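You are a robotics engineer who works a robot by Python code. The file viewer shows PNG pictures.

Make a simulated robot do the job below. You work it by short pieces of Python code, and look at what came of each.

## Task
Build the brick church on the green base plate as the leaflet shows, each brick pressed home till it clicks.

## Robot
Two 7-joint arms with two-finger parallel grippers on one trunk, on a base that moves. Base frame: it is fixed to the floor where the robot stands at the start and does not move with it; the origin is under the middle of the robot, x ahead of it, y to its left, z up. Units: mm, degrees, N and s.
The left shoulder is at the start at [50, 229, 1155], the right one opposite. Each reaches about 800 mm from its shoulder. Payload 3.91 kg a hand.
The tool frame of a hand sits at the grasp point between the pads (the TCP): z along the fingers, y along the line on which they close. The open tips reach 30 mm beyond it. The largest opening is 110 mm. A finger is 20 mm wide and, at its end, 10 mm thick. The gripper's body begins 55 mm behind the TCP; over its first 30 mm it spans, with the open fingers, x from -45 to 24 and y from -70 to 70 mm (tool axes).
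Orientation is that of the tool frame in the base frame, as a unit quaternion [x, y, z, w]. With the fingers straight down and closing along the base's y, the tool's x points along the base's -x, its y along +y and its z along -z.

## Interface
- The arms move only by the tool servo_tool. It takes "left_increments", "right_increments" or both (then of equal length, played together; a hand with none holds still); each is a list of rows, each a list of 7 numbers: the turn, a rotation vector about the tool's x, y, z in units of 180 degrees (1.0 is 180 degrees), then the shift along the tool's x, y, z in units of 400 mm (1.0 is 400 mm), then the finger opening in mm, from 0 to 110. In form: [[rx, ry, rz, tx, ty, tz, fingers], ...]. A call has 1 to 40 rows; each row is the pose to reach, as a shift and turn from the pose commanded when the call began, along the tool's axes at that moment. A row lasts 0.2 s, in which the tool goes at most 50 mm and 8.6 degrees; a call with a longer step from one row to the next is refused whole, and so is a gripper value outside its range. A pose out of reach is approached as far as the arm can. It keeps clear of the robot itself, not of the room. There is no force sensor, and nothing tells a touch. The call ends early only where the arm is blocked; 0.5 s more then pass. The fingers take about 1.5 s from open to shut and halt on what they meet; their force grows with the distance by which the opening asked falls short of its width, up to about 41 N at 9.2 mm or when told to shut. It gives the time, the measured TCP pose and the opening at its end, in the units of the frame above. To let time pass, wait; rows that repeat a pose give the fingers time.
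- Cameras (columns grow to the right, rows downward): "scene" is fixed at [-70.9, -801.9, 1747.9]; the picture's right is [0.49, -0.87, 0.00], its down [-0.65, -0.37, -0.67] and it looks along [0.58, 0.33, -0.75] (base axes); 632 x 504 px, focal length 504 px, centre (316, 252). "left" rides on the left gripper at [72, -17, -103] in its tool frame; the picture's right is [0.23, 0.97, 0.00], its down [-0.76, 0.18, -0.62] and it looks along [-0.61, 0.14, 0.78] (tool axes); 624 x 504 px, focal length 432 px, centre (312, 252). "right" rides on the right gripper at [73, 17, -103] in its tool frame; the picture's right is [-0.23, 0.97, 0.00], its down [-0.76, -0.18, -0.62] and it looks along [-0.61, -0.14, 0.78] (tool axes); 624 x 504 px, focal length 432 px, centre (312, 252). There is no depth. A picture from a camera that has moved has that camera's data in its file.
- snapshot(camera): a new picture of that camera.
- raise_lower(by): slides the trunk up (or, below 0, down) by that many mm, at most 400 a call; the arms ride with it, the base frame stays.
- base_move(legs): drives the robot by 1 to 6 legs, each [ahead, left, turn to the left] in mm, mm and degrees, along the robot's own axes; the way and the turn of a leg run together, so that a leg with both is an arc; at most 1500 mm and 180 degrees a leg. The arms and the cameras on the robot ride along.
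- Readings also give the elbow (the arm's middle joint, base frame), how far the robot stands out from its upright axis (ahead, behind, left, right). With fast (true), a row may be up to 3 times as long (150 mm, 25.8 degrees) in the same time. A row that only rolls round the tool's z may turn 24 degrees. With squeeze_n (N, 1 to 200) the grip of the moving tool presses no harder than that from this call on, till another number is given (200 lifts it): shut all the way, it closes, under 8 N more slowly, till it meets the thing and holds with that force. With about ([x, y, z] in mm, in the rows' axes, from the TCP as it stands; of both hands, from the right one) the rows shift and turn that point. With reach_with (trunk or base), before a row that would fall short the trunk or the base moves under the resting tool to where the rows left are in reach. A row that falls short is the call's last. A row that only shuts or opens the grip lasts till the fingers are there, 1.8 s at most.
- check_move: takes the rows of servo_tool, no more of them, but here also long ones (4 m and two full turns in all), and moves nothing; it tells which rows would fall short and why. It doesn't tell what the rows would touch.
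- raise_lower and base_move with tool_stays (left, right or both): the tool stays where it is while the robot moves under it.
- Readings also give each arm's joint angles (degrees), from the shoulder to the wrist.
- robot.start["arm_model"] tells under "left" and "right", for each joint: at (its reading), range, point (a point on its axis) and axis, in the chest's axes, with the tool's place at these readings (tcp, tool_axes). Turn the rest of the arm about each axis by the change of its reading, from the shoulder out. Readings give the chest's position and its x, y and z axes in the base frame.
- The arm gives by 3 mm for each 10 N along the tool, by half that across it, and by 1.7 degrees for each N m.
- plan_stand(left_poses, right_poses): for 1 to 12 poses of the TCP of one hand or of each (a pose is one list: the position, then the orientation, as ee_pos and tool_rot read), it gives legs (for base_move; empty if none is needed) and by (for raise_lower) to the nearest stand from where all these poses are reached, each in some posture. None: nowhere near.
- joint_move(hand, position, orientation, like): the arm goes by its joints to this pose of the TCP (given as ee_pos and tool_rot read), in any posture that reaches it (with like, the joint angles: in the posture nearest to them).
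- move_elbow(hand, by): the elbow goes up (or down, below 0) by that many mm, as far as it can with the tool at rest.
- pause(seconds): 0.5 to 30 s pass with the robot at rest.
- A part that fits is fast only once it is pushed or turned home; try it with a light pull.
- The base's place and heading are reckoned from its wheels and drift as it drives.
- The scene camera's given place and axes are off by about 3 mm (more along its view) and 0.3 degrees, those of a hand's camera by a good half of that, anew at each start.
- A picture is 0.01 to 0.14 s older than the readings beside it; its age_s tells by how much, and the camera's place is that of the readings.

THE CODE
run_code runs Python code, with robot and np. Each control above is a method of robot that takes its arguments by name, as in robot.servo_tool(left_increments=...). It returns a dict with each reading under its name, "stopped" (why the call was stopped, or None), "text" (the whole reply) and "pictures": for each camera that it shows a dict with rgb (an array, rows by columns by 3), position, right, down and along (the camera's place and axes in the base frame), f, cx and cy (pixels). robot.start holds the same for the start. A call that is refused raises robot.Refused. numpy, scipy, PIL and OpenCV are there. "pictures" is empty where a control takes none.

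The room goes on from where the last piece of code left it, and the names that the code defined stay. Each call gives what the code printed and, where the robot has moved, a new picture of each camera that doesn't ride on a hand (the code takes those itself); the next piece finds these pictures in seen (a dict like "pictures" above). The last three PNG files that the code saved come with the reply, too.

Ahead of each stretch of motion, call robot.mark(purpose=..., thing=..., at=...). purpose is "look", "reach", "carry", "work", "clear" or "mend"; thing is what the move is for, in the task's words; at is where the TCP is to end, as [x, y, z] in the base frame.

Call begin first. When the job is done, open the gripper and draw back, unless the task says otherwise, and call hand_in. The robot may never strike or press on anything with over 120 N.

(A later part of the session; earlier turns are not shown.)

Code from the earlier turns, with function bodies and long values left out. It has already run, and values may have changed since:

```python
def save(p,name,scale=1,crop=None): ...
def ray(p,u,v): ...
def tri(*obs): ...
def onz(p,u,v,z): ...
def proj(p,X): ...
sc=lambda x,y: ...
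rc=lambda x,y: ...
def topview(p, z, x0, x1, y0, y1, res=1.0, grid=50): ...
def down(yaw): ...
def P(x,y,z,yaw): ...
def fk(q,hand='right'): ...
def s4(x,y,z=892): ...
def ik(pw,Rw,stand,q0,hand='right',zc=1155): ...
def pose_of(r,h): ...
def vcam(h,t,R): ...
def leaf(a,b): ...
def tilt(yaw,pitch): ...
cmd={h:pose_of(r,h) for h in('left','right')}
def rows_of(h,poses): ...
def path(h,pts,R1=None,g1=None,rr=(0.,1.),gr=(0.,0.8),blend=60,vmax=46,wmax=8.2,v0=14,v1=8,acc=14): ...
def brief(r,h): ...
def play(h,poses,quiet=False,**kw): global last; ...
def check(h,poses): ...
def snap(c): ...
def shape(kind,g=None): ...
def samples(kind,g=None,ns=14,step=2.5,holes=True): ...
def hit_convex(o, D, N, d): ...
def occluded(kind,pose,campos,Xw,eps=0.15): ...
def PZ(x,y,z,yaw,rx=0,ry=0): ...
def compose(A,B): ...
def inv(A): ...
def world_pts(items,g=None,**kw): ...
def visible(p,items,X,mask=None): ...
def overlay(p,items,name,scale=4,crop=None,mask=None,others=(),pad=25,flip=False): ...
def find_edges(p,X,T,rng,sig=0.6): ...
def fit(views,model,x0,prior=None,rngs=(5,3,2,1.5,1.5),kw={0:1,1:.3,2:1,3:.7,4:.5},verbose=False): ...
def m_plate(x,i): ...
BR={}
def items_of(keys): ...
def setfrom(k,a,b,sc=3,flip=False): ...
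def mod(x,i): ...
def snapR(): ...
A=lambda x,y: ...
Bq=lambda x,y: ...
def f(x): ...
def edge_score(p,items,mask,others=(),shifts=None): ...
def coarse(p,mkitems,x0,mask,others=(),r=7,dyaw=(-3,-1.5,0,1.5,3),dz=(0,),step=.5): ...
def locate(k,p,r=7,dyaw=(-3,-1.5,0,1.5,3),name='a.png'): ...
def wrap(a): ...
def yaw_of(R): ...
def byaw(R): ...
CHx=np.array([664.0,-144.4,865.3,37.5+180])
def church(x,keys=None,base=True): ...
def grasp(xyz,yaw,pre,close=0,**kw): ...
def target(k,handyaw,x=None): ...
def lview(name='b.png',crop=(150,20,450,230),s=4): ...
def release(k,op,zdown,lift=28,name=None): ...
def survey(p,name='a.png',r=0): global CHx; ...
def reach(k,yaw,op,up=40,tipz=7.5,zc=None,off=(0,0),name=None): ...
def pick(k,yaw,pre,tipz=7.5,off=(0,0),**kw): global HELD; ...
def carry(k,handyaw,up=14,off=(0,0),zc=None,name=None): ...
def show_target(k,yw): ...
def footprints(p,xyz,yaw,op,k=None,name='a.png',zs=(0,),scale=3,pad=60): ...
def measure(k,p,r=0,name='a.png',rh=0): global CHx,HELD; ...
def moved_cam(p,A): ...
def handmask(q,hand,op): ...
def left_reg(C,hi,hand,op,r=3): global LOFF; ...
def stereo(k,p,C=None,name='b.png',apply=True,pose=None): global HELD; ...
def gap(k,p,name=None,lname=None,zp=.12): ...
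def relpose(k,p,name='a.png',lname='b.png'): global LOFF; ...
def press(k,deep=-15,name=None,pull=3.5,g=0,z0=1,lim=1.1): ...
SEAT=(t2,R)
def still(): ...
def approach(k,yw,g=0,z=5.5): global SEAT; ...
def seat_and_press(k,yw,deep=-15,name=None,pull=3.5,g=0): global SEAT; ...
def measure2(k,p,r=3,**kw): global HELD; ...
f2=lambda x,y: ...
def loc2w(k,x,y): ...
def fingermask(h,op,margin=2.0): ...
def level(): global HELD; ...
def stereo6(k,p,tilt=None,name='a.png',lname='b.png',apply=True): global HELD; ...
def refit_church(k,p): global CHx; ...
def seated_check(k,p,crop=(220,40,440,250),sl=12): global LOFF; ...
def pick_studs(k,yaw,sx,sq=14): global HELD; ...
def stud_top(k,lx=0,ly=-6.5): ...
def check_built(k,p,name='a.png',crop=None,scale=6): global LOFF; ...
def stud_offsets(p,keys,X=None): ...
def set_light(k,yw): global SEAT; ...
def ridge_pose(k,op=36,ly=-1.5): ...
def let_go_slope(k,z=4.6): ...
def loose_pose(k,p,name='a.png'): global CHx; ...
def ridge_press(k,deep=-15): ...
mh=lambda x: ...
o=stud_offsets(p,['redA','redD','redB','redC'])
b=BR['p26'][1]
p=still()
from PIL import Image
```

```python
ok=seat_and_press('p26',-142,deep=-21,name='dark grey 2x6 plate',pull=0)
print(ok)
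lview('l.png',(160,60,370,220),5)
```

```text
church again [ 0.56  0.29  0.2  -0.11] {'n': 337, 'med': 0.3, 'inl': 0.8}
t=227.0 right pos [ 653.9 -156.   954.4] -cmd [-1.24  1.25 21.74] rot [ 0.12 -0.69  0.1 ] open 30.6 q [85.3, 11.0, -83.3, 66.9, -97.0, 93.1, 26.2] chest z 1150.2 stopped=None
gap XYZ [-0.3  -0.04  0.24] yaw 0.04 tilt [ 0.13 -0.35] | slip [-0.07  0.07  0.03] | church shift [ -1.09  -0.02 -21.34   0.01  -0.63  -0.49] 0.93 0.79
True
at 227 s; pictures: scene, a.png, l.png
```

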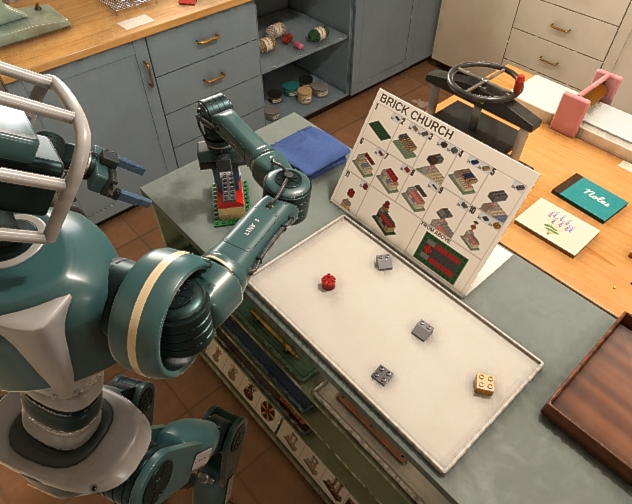

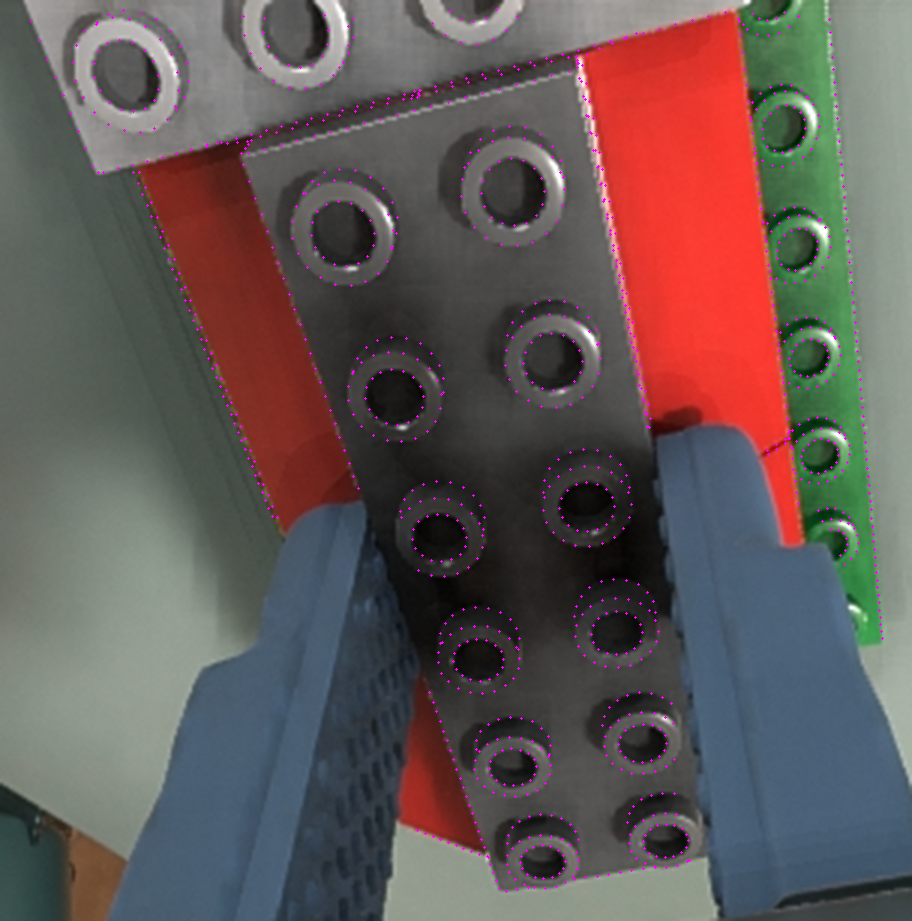

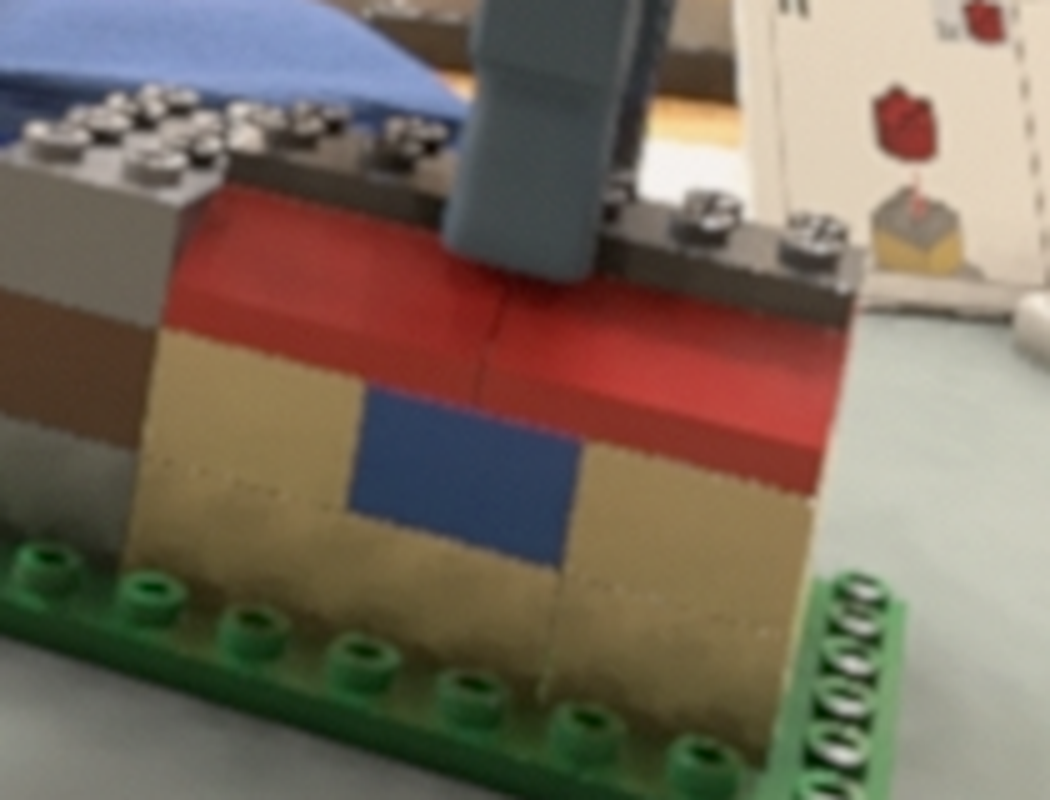

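```python
t,R=SEAT
robot.mark(purpose='work',thing='dark grey 2x6 plate: light pull to check',at=[float(v) for v in t+[0,0,3.5]])
play('right',[(t+[0,0,z],R,0) for z in(-12,-5,0,3.5)])
p=snapR();d2=gap('p26',p,'a.png')
print(relpose('p26',p,None,'b.png'))
lview('l.png',(160,60,370,220),5)
```

```text
t=228.2 right pos [ 654.4 -156.9  956.3] -cmd [-0.74  0.35 -0.86] rot [-0.22 -0.08  0.21] open 30.6 q [85.8, 11.1, -83.2, 67.2, -96.3, 94.0, 26.4] chest z 1148.5 stopped=None
gap XYZ [-0.31 -0.03  0.24] yaw 0.05 tilt [ 0.07 -0.29] | slip [-0.07  0.08  0.04] | church shift [-1.04 -0.04  3.18 -0.02 -0.57 -0.45] 0.92 0.83
right [-0.54  0.06  0.62] {'n': 333, 'med': 0.22, 'inl': 0.88}
both [-0.35 -0.01  0.17] {'n': 531, 'med': 0.41, 'inl': 0.69}
[-0.35 -0.01  0.17]
at 228 s; pictures: scene, a.png, b.png, l.png
```

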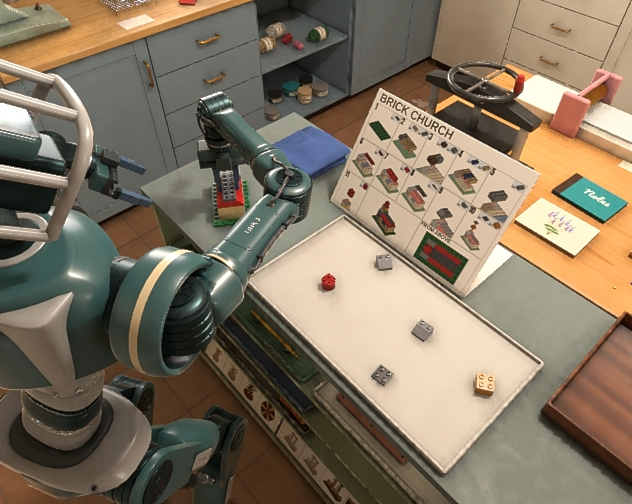

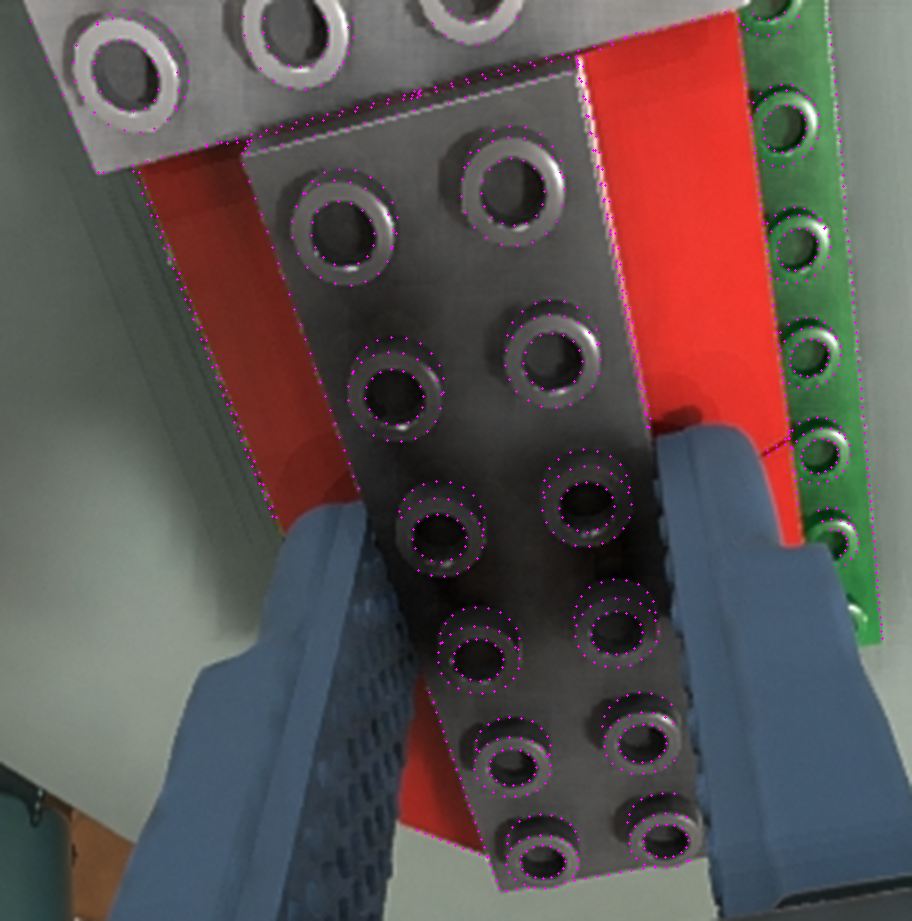

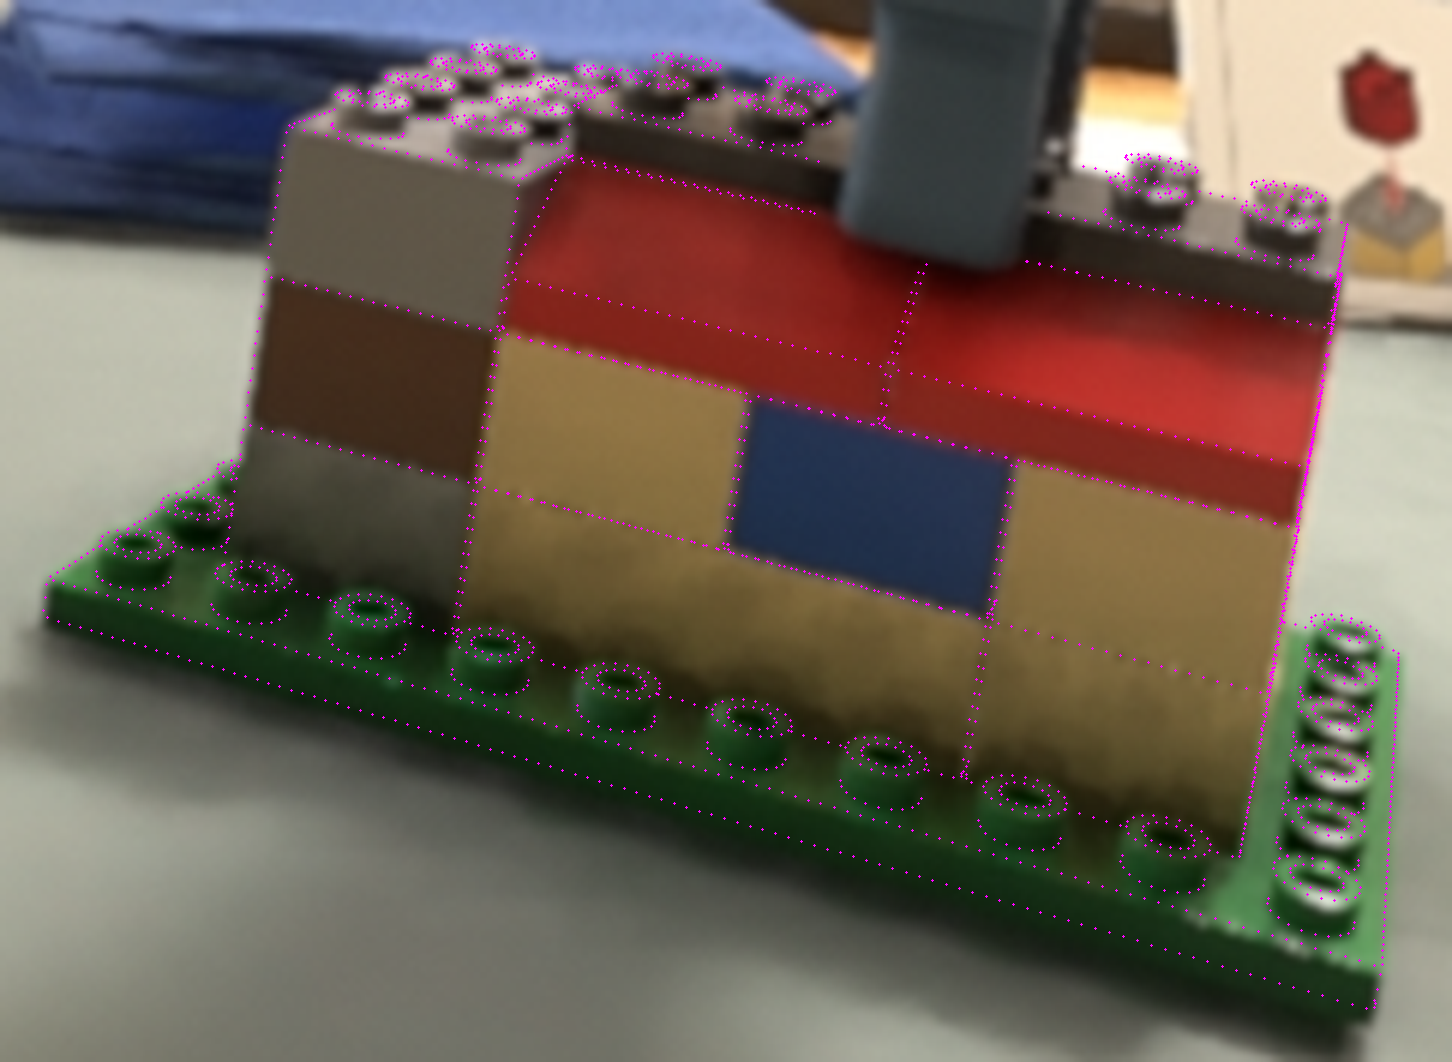

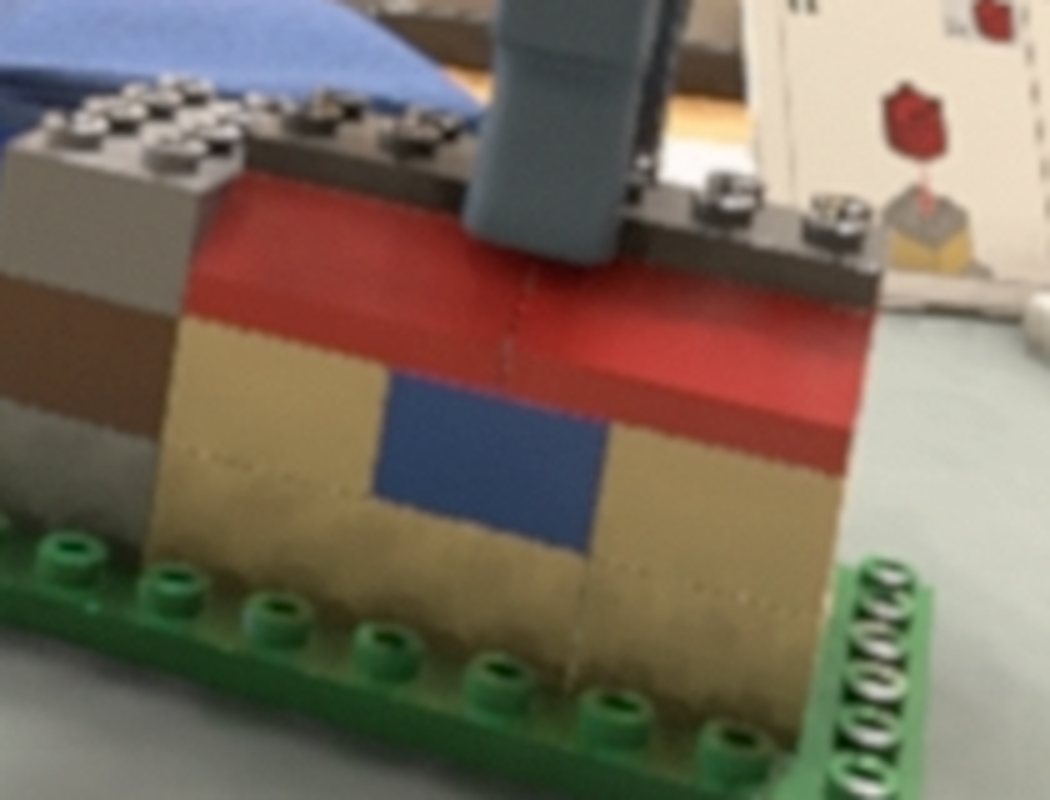

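```python
release('p26',44,0,name='dark grey 2x6 plate')
p=still(); survey(p,'a.png',3)
so=stud_offsets(p,['p26','greyA'])
print(BR['gsA'],BR['gsB'])
```

```text
t=230.3 right pos [ 654.5 -157.3  981.2] -cmd [-0.64 -0.05 -0.46] rot [-0.22 -0.08  0.21] open 44.6 q [88.1, 10.9, -82.1, 66.8, -94.9, 96.3, 26.3] chest z 1148.7 stopped=None
church [ 667.15 -146.6   865.27  218.81] change [-0.92  0.56  0.07  0.09] {'n': 801, 'med': 0.31, 'inl': 0.77}
p26 [-24.  -8.] offset [-0.01  0.08] ray slope [ 0.21 -0.19]
p26 [-24.   8.] offset [0.02 0.15] ray slope [ 0.21 -0.08]
p26 [-8. -8.] offset [0.03 0.1 ] ray slope [ 0.32 -0.19]
p26 [-8.  8.] offset [-0.01  0.08] ray slope [ 0.32 -0.08]
p26 [ 8. -8.] offset [0.07 0.02] ray slope [ 0.42 -0.19]
p26 [8. 8.] offset [0.06 0.12] ray slope [ 0.42 -0.08]
p26 [24. -8.] offset [0.06 0.06] ray slope [ 0.53 -0.19]
p26 [24.  8.] offset [0.   0.12] ray slope [ 0.53 -0.08]
p26 [40. -8.] offset [0.1  0.05] ray slope [ 0.64 -0.19]
p26 [40.  8.] offset [0.04 0.1 ] ray slope [ 0.64 -0.08]
p26 [56. -8.] offset [0.04 0.05] ray slope [ 0.75 -0.19]
p26 [56.  8.] offset [-0.02  0.07] ray slope [ 0.75 -0.08]
['s2', array([ 663.96, -574.92,  864.6 ,  128.53])] ['s2', array([ 532.89, -717.65,  864.6 ,   76.8 ])]
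at 230 s; pictures: scene, a.png
```

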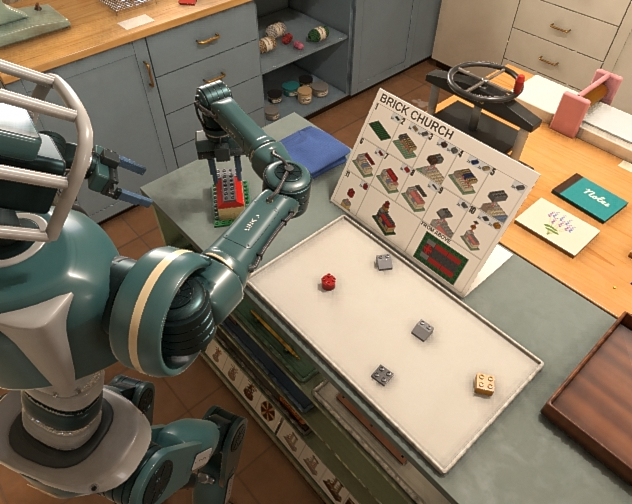

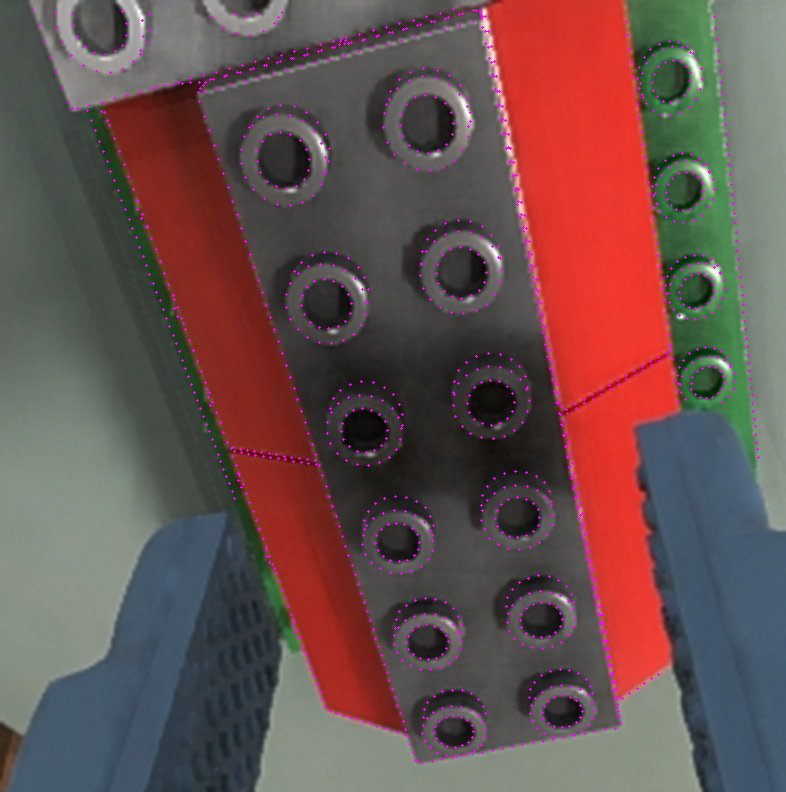

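```python
b=BR['gsB'][1]
r=reach('gsB',b[3]+90-360,44,up=32,tipz=13,name='grey 2x2 slope')
p=still(); b=locate('gsB',p,dyaw=(-6,-4,-2,0,2,4,6))
```

```text
t=234.6 right pos [ 532.5 -716.8  939.3] -cmd [-0.39  0.85 -0.3 ] rot [0.01 0.11 0.23] open 44.6 q [74.7, 97.3, -80.2, 95.8, -88.5, 84.5, 21.2] chest z 1148.9 stopped=None
gsB [ 531.78 -715.62  864.69   75.78] moved [-1.11  2.03  0.09 -1.03] {'n': 117, 'med': 0.2, 'inl': 0.93}
at 235 s; pictures: scene, a.png
```

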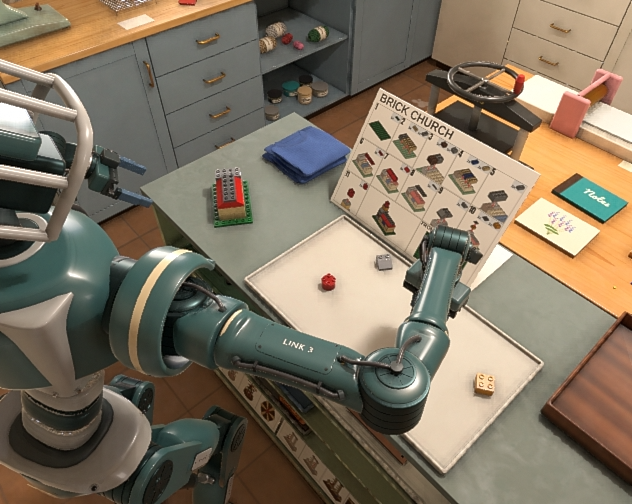

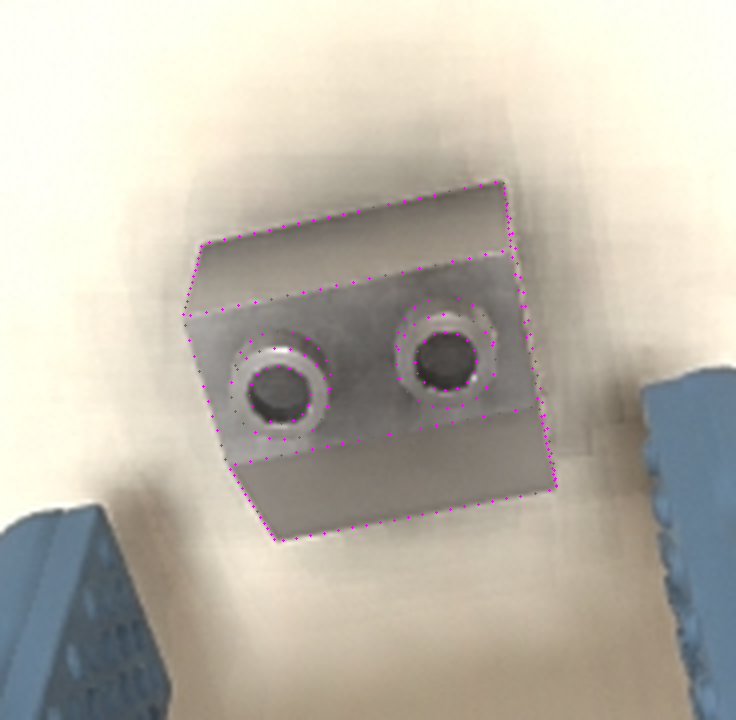

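```python
b=BR['gsB'][1]
o=PZ(*b)[1].apply([0,-1,0])
# check the placing pose before moving
HELD=compose(inv((np.array([b[0]+o[0],b[1]+o[1],b[2]+43]),down(b[3]-270))),PZ(*b))
t,R=target('gsB',-231);print(t,yaw_of(R))
p0=cmd['right'][0]
pl=path('right',[np.r_[p0[:2],t[2]+45],np.r_[t[:2],t[2]+45],t+[0,0,14]],R,rr=(.08,.88),blend=30,v0=10,v1=6)
print(check('right',pl))
```

```text
[ 695.16 -104.83  965.87] 128.80805766495465
every row is in reach
at 235 s; pictures: scene
```

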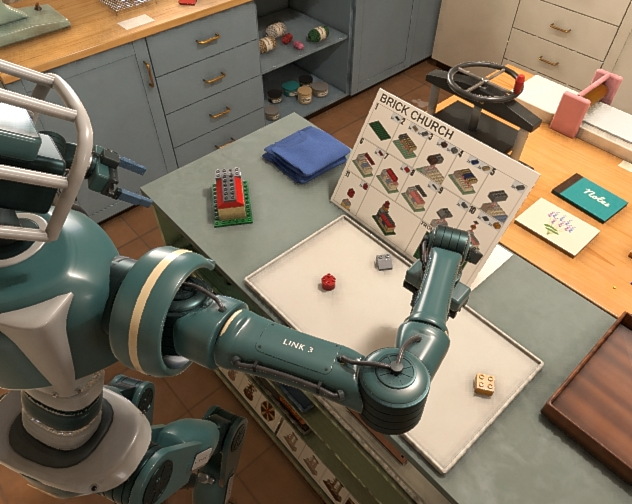

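```python
pick('gsB', b[3]-270, 39, tipz=13, off=(o[0],o[1]))
r=carry('gsB',-231,up=14,zc=t[2]+45,name='grey 2x2 slope')
p=still(); print(p['op']); measure2('gsB',p,r=4,rh=1.5)
lview('l.png',(160,100,370,260),5)
```

```text
t=236.0 right pos [ 532.6 -715.7  906.8] -cmd [-0.15  0.17 -0.89] rot [ 0.11 -0.01  0.21] open 30.3 q [71.7, 96.5, -83.1, 95.5, -88.8, 78.8, 22.6] chest z 1148.9 stopped=None
t=240.2 right pos [ 694.2 -102.9  979.7] -cmd [-0.96  1.93 -0.17] rot [0.   0.   0.01] open 30.3 q [89.8, -6.7, -82.8, 35.3, -96.0, 94.0, 102.5] chest z 1150.3 stopped=None
30.3
held change [-0.22 -1.27  0.95 -0.08] free tilt [0.35 0.06] {'n': 79, 'med': 0.23, 'inl': 0.82}
church [ 667.32 -147.56  864.9   218.83] change [ 0.17 -0.96 -0.38  0.02] tilt [0.02 0.16] {'n': 817, 'med': 0.26, 'inl': 0.86}
stereo change [ 0.14  0.38 -0.65 -0.35] {'n': 154, 'med': 0.33, 'inl': 0.75} left alone dz [-0.71] left reg {'n': 556, 'med': 0.4, 'inl': 0.71}
at 240 s; pictures: scene, a.png, b.png, l.png
```

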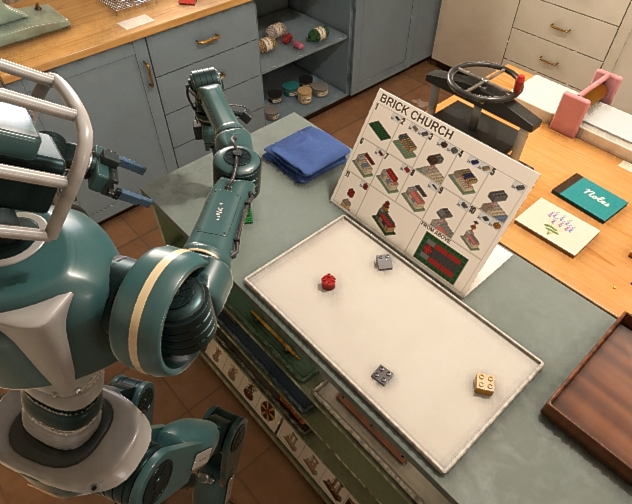

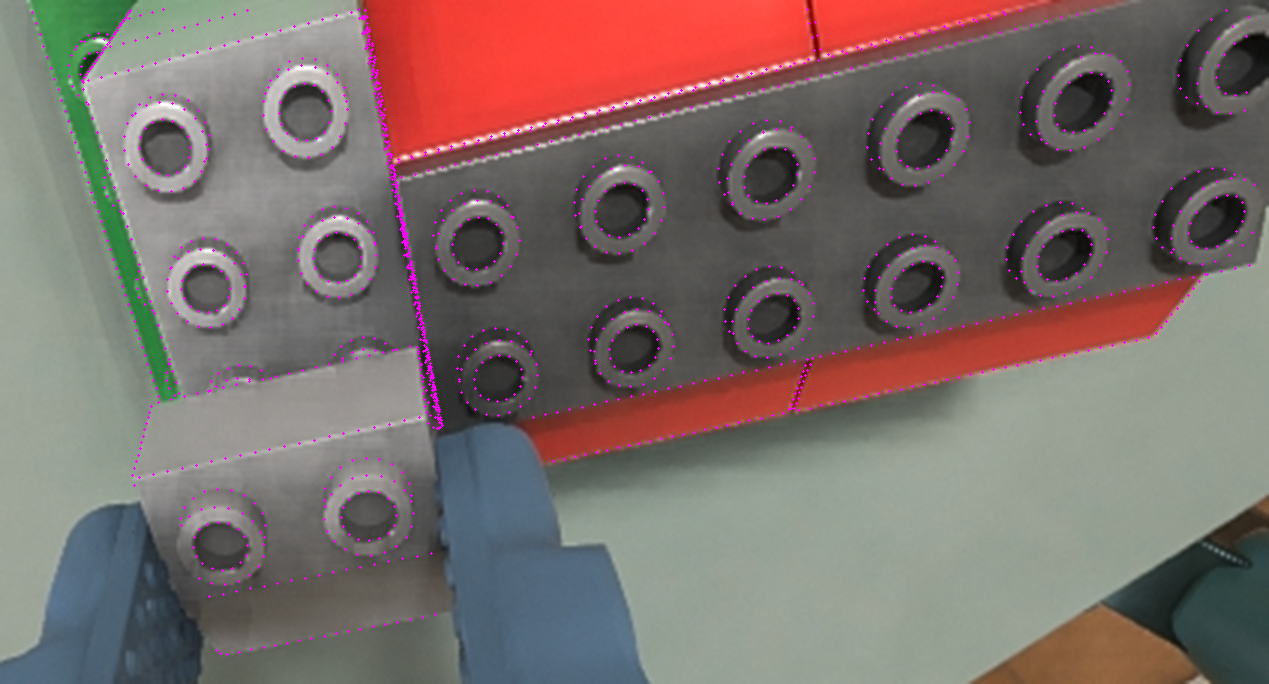

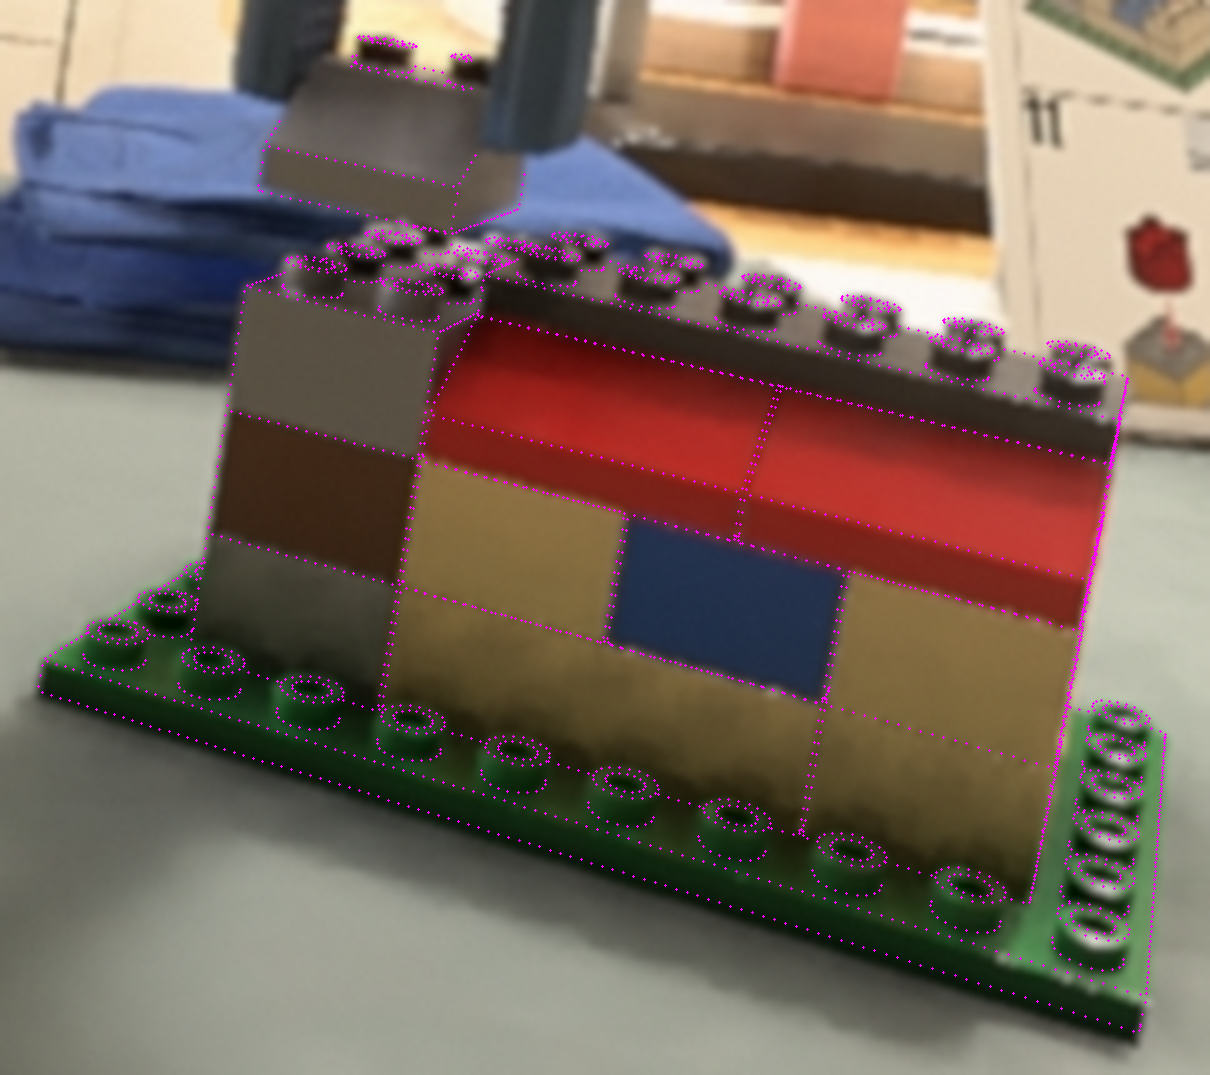

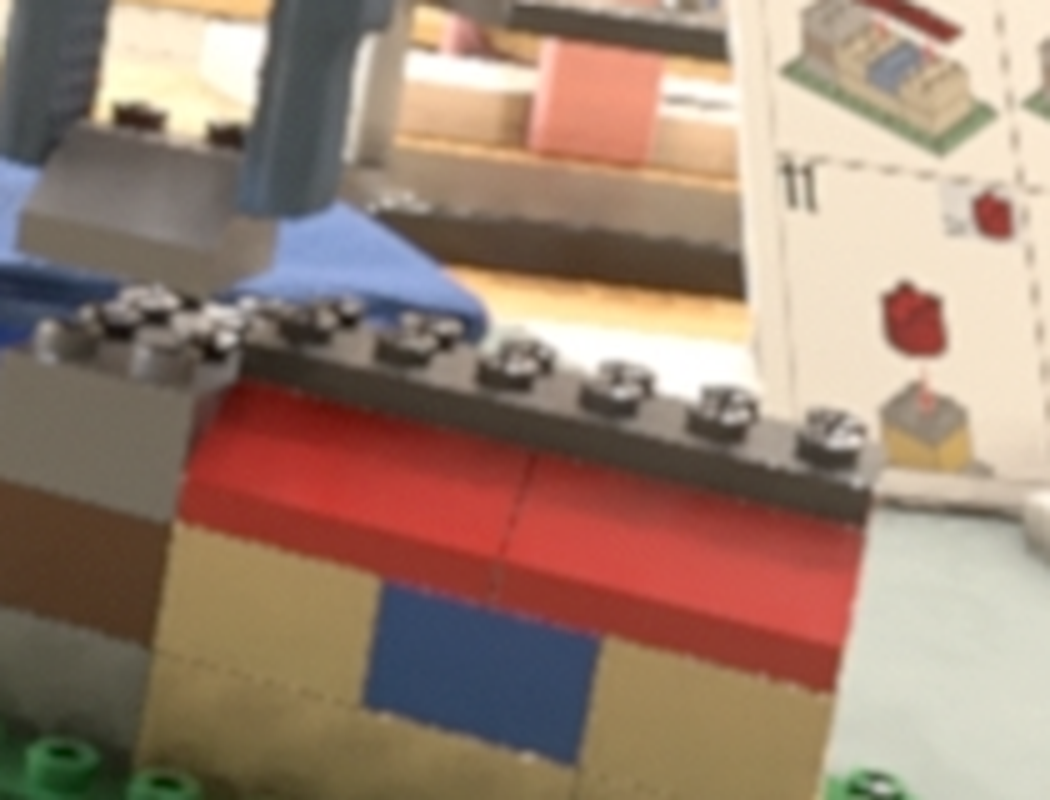

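```python
def seat2(k,yw,off,deep=-13,name=None,z=5.0):
    global SEAT
    t,R=target(k,yw);p0=cmd['right'][0];h=p0[2]-t[2];o=PZ(*CHx)[1].apply([off[0],off[1],0])
    play('right',[(np.r_[(t+o)[:2]+.3*(p0[:2]-(t+o)[:2]),t[2]+z+.65*(h-z)],R,0),(t+o+[0,0,z+.25*(h-z)],R,0),(t+o+[0,0,z],R,0)],quiet=True)
    refit_church(k,still())
    t,R=target(k,yw);SEAT=(t,R)
    robot.mark(purpose='work',thing=(name or k)+': press home',at=[float(v) for v in t])
    n=int(np.ceil(-deep/4));zs=[4.8,3.8,2]+list(np.linspace(0,deep,n+1))
    play('right',[(t+[0,0,zz],R,0) for zz in zs]);return gap(k,snapR(),'a.png')
d=seat2('gsB',-231,(-0.8,0),-13,'grey 2x2 slope')
lview('l.png',(160,100,310,220),7)
```

```text
church again [-0.8   0.14 -0.01  0.28] {'n': 788, 'med': 0.28, 'inl': 0.84}
t=243.2 right pos [ 693.1 -102.5  965.8] -cmd [-0.63  2.08 13.94] rot [ 0.02 -0.77  0.07] open 30.3 q [88.2, -6.2, -83.5, 36.6, -96.9, 92.2, 102.7] chest z 1150.4 stopped=None
gap XYZ [0.13 0.22 0.09] yaw 0.30 tilt [ 0.51 -0.2 ] | slip [0.03 0.1  0.01] | church shift [ -0.61   0.27 -12.77   0.09  -0.35  -0.48] 0.81 0.87
at 243 s; pictures: scene, a.png, l.png
```

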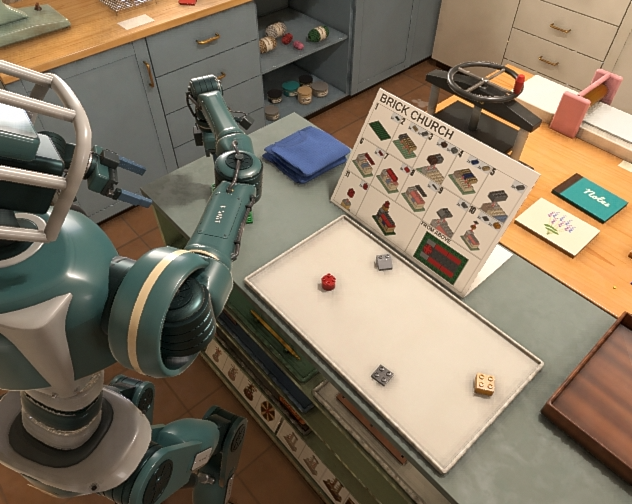

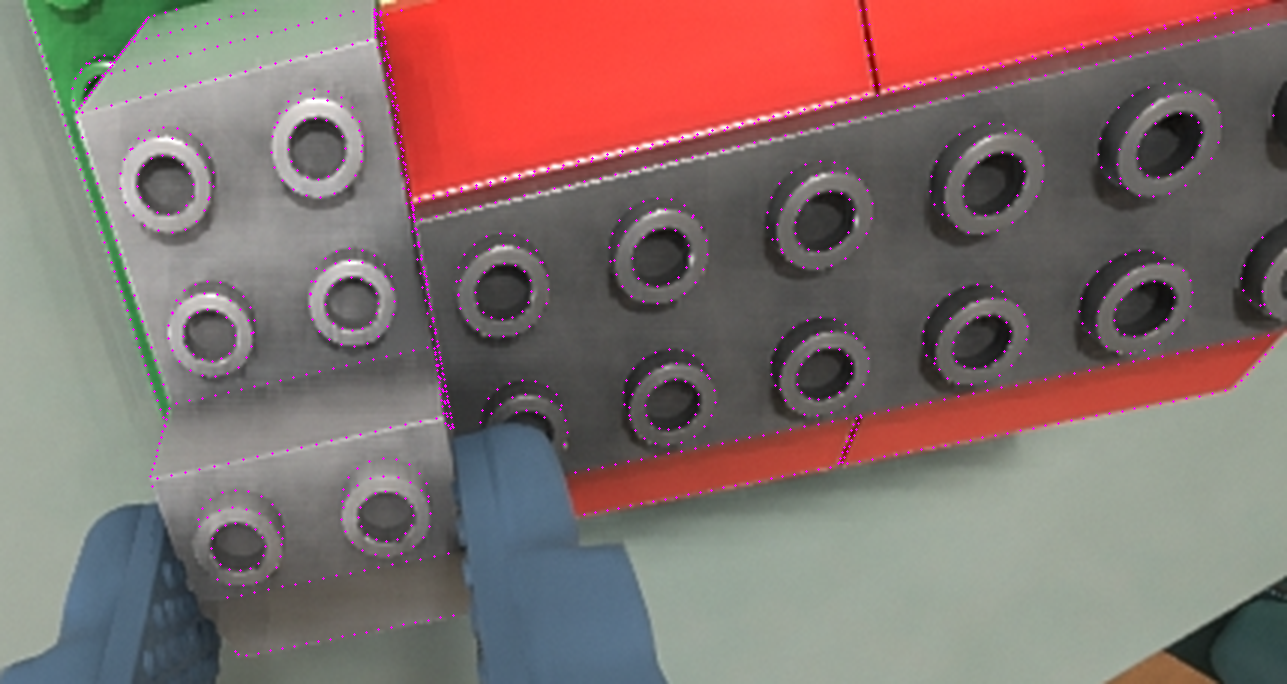

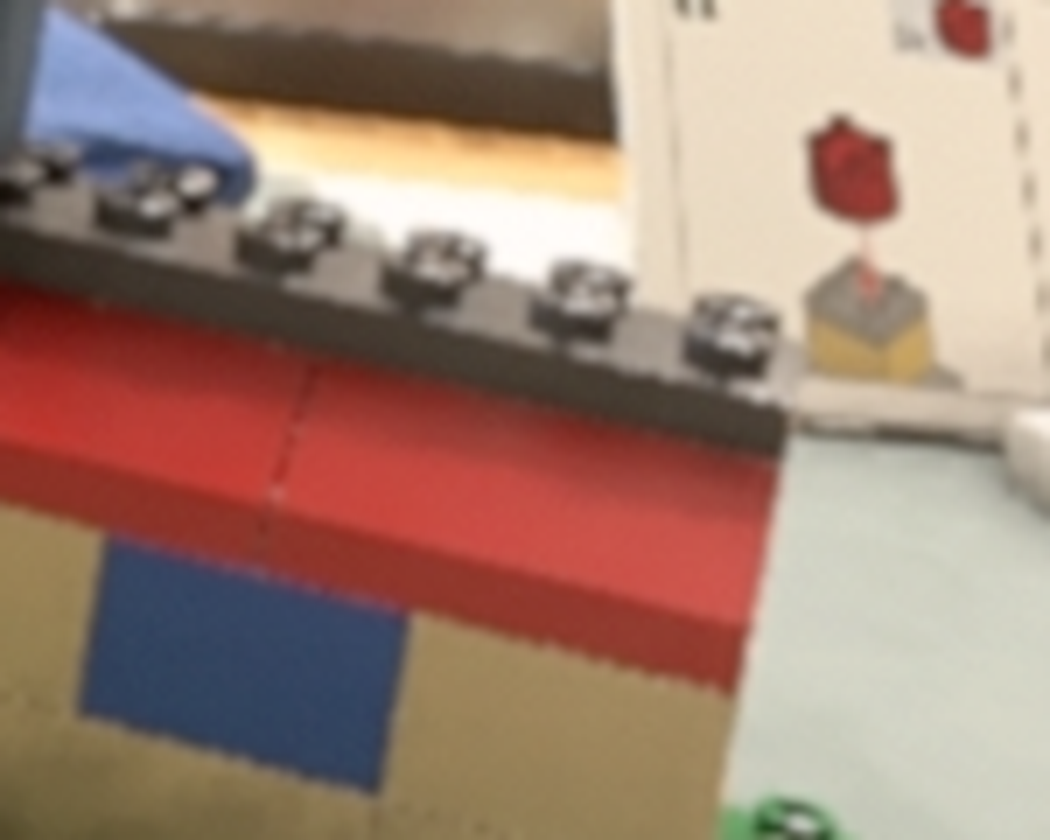

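```python
def pullcheck(k,name,deep=-13,pull=3):
    t,R=SEAT
    robot.mark(purpose='work',thing=name+': light pull to check',at=[float(v) for v in t+[0,0,pull]])
    play('right',[(t+[0,0,z],R,0) for z in(deep/2.5,0,pull)])
    p=snapR();return p,gap(k,p,'a.png')
p,d2=pullcheck('gsB','grey 2x2 slope')
print(relpose('gsB',p,None,None))
lview('l.png',(260,90,410,230),7)
```

```text
t=244.2 right pos [ 695.  -103.5  966.6] -cmd [ 1.27  1.08 -1.26] rot [0.15 0.05 0.07] open 30.3 q [88.5, -6.2, -83.3, 36.3, -96.4, 92.7, 102.5] chest z 1150.8 stopped=None
gap XYZ [-0.02  0.17 -0.04] yaw 0.14 tilt [ 0.07 -0.17] | slip [0.06 0.1  0.01] | church shift [-0.25  0.41  2.97  0.17 -0.34 -0.03] 0.84 0.87
right [0.04 0.38 0.24] {'n': 76, 'med': 0.2, 'inl': 0.79}
both [0.04 0.35 0.17] {'n': 124, 'med': 0.28, 'inl': 0.73}
[0.04 0.35 0.17]
at 244 s; pictures: scene, a.png, l.png
```

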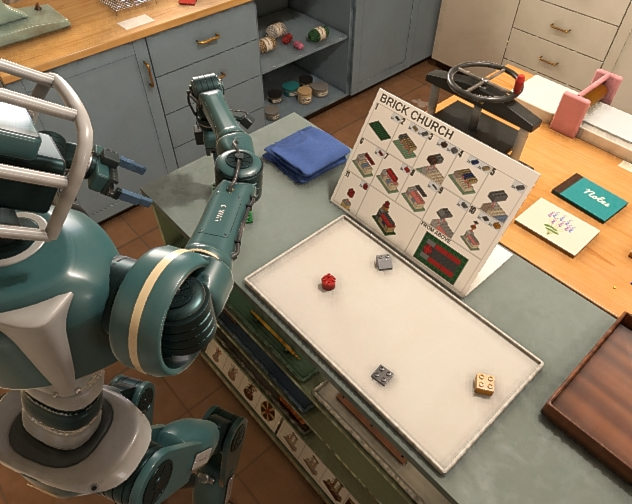

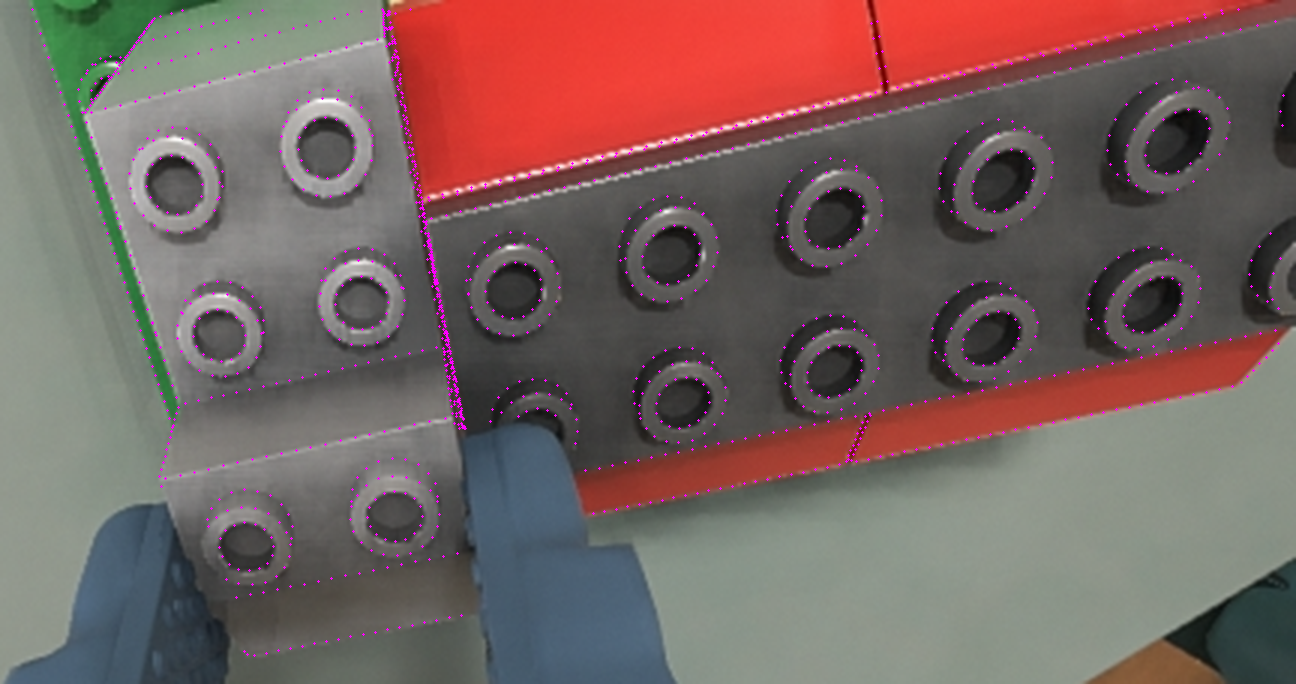

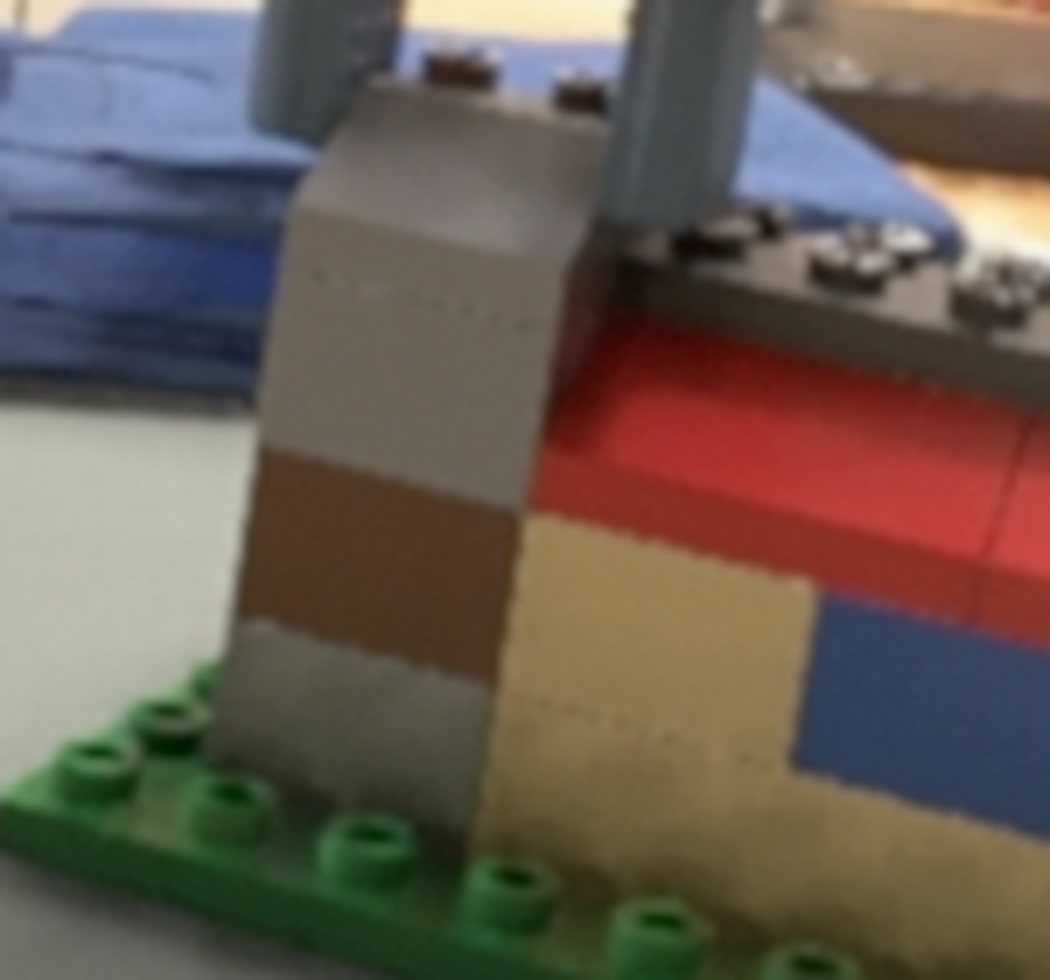

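```python
release('gsB',44,0.3,lift=26,name='grey 2x2 slope')
p=still(); survey(p,'a.png',3)
so=stud_offsets(p,['gsB','greyA'])
```

```text
t=245.8 right pos [ 694.4 -104.9  991.6] -cmd [ 0.67 -0.32  0.74] rot [0.15 0.05 0.07] open 44.7 q [90.8, -6.3, -82.5, 36.1, -95.5, 94.9, 102.5] chest z 1150.9 stopped=None
church [ 666.96 -146.28  864.47  219.18] change [ 0.45  1.15 -0.41  0.08] {'n': 918, 'med': 0.24, 'inl': 0.85}
gsB [-40.  -8.] offset [-0.04 -0.07] ray slope [-0.08 -0.44]
gsB [-56.  -8.] offset [-0.06 -0.07] ray slope [-0.19 -0.44]
greyA [-40.   8.] offset [-0.06  0.02] ray slope [-0.07 -0.29]
greyA [-56.   8.] offset [-0.07 -0.01] ray slope [-0.17 -0.29]
greyA [-40.  24.] offset [-0.03 -0.06] ray slope [-0.07 -0.2 ]
greyA [-56.  24.] offset [-0.05 -0.05] ray slope [-0.17 -0.2 ]
at 246 s; pictures: scene, a.png
```

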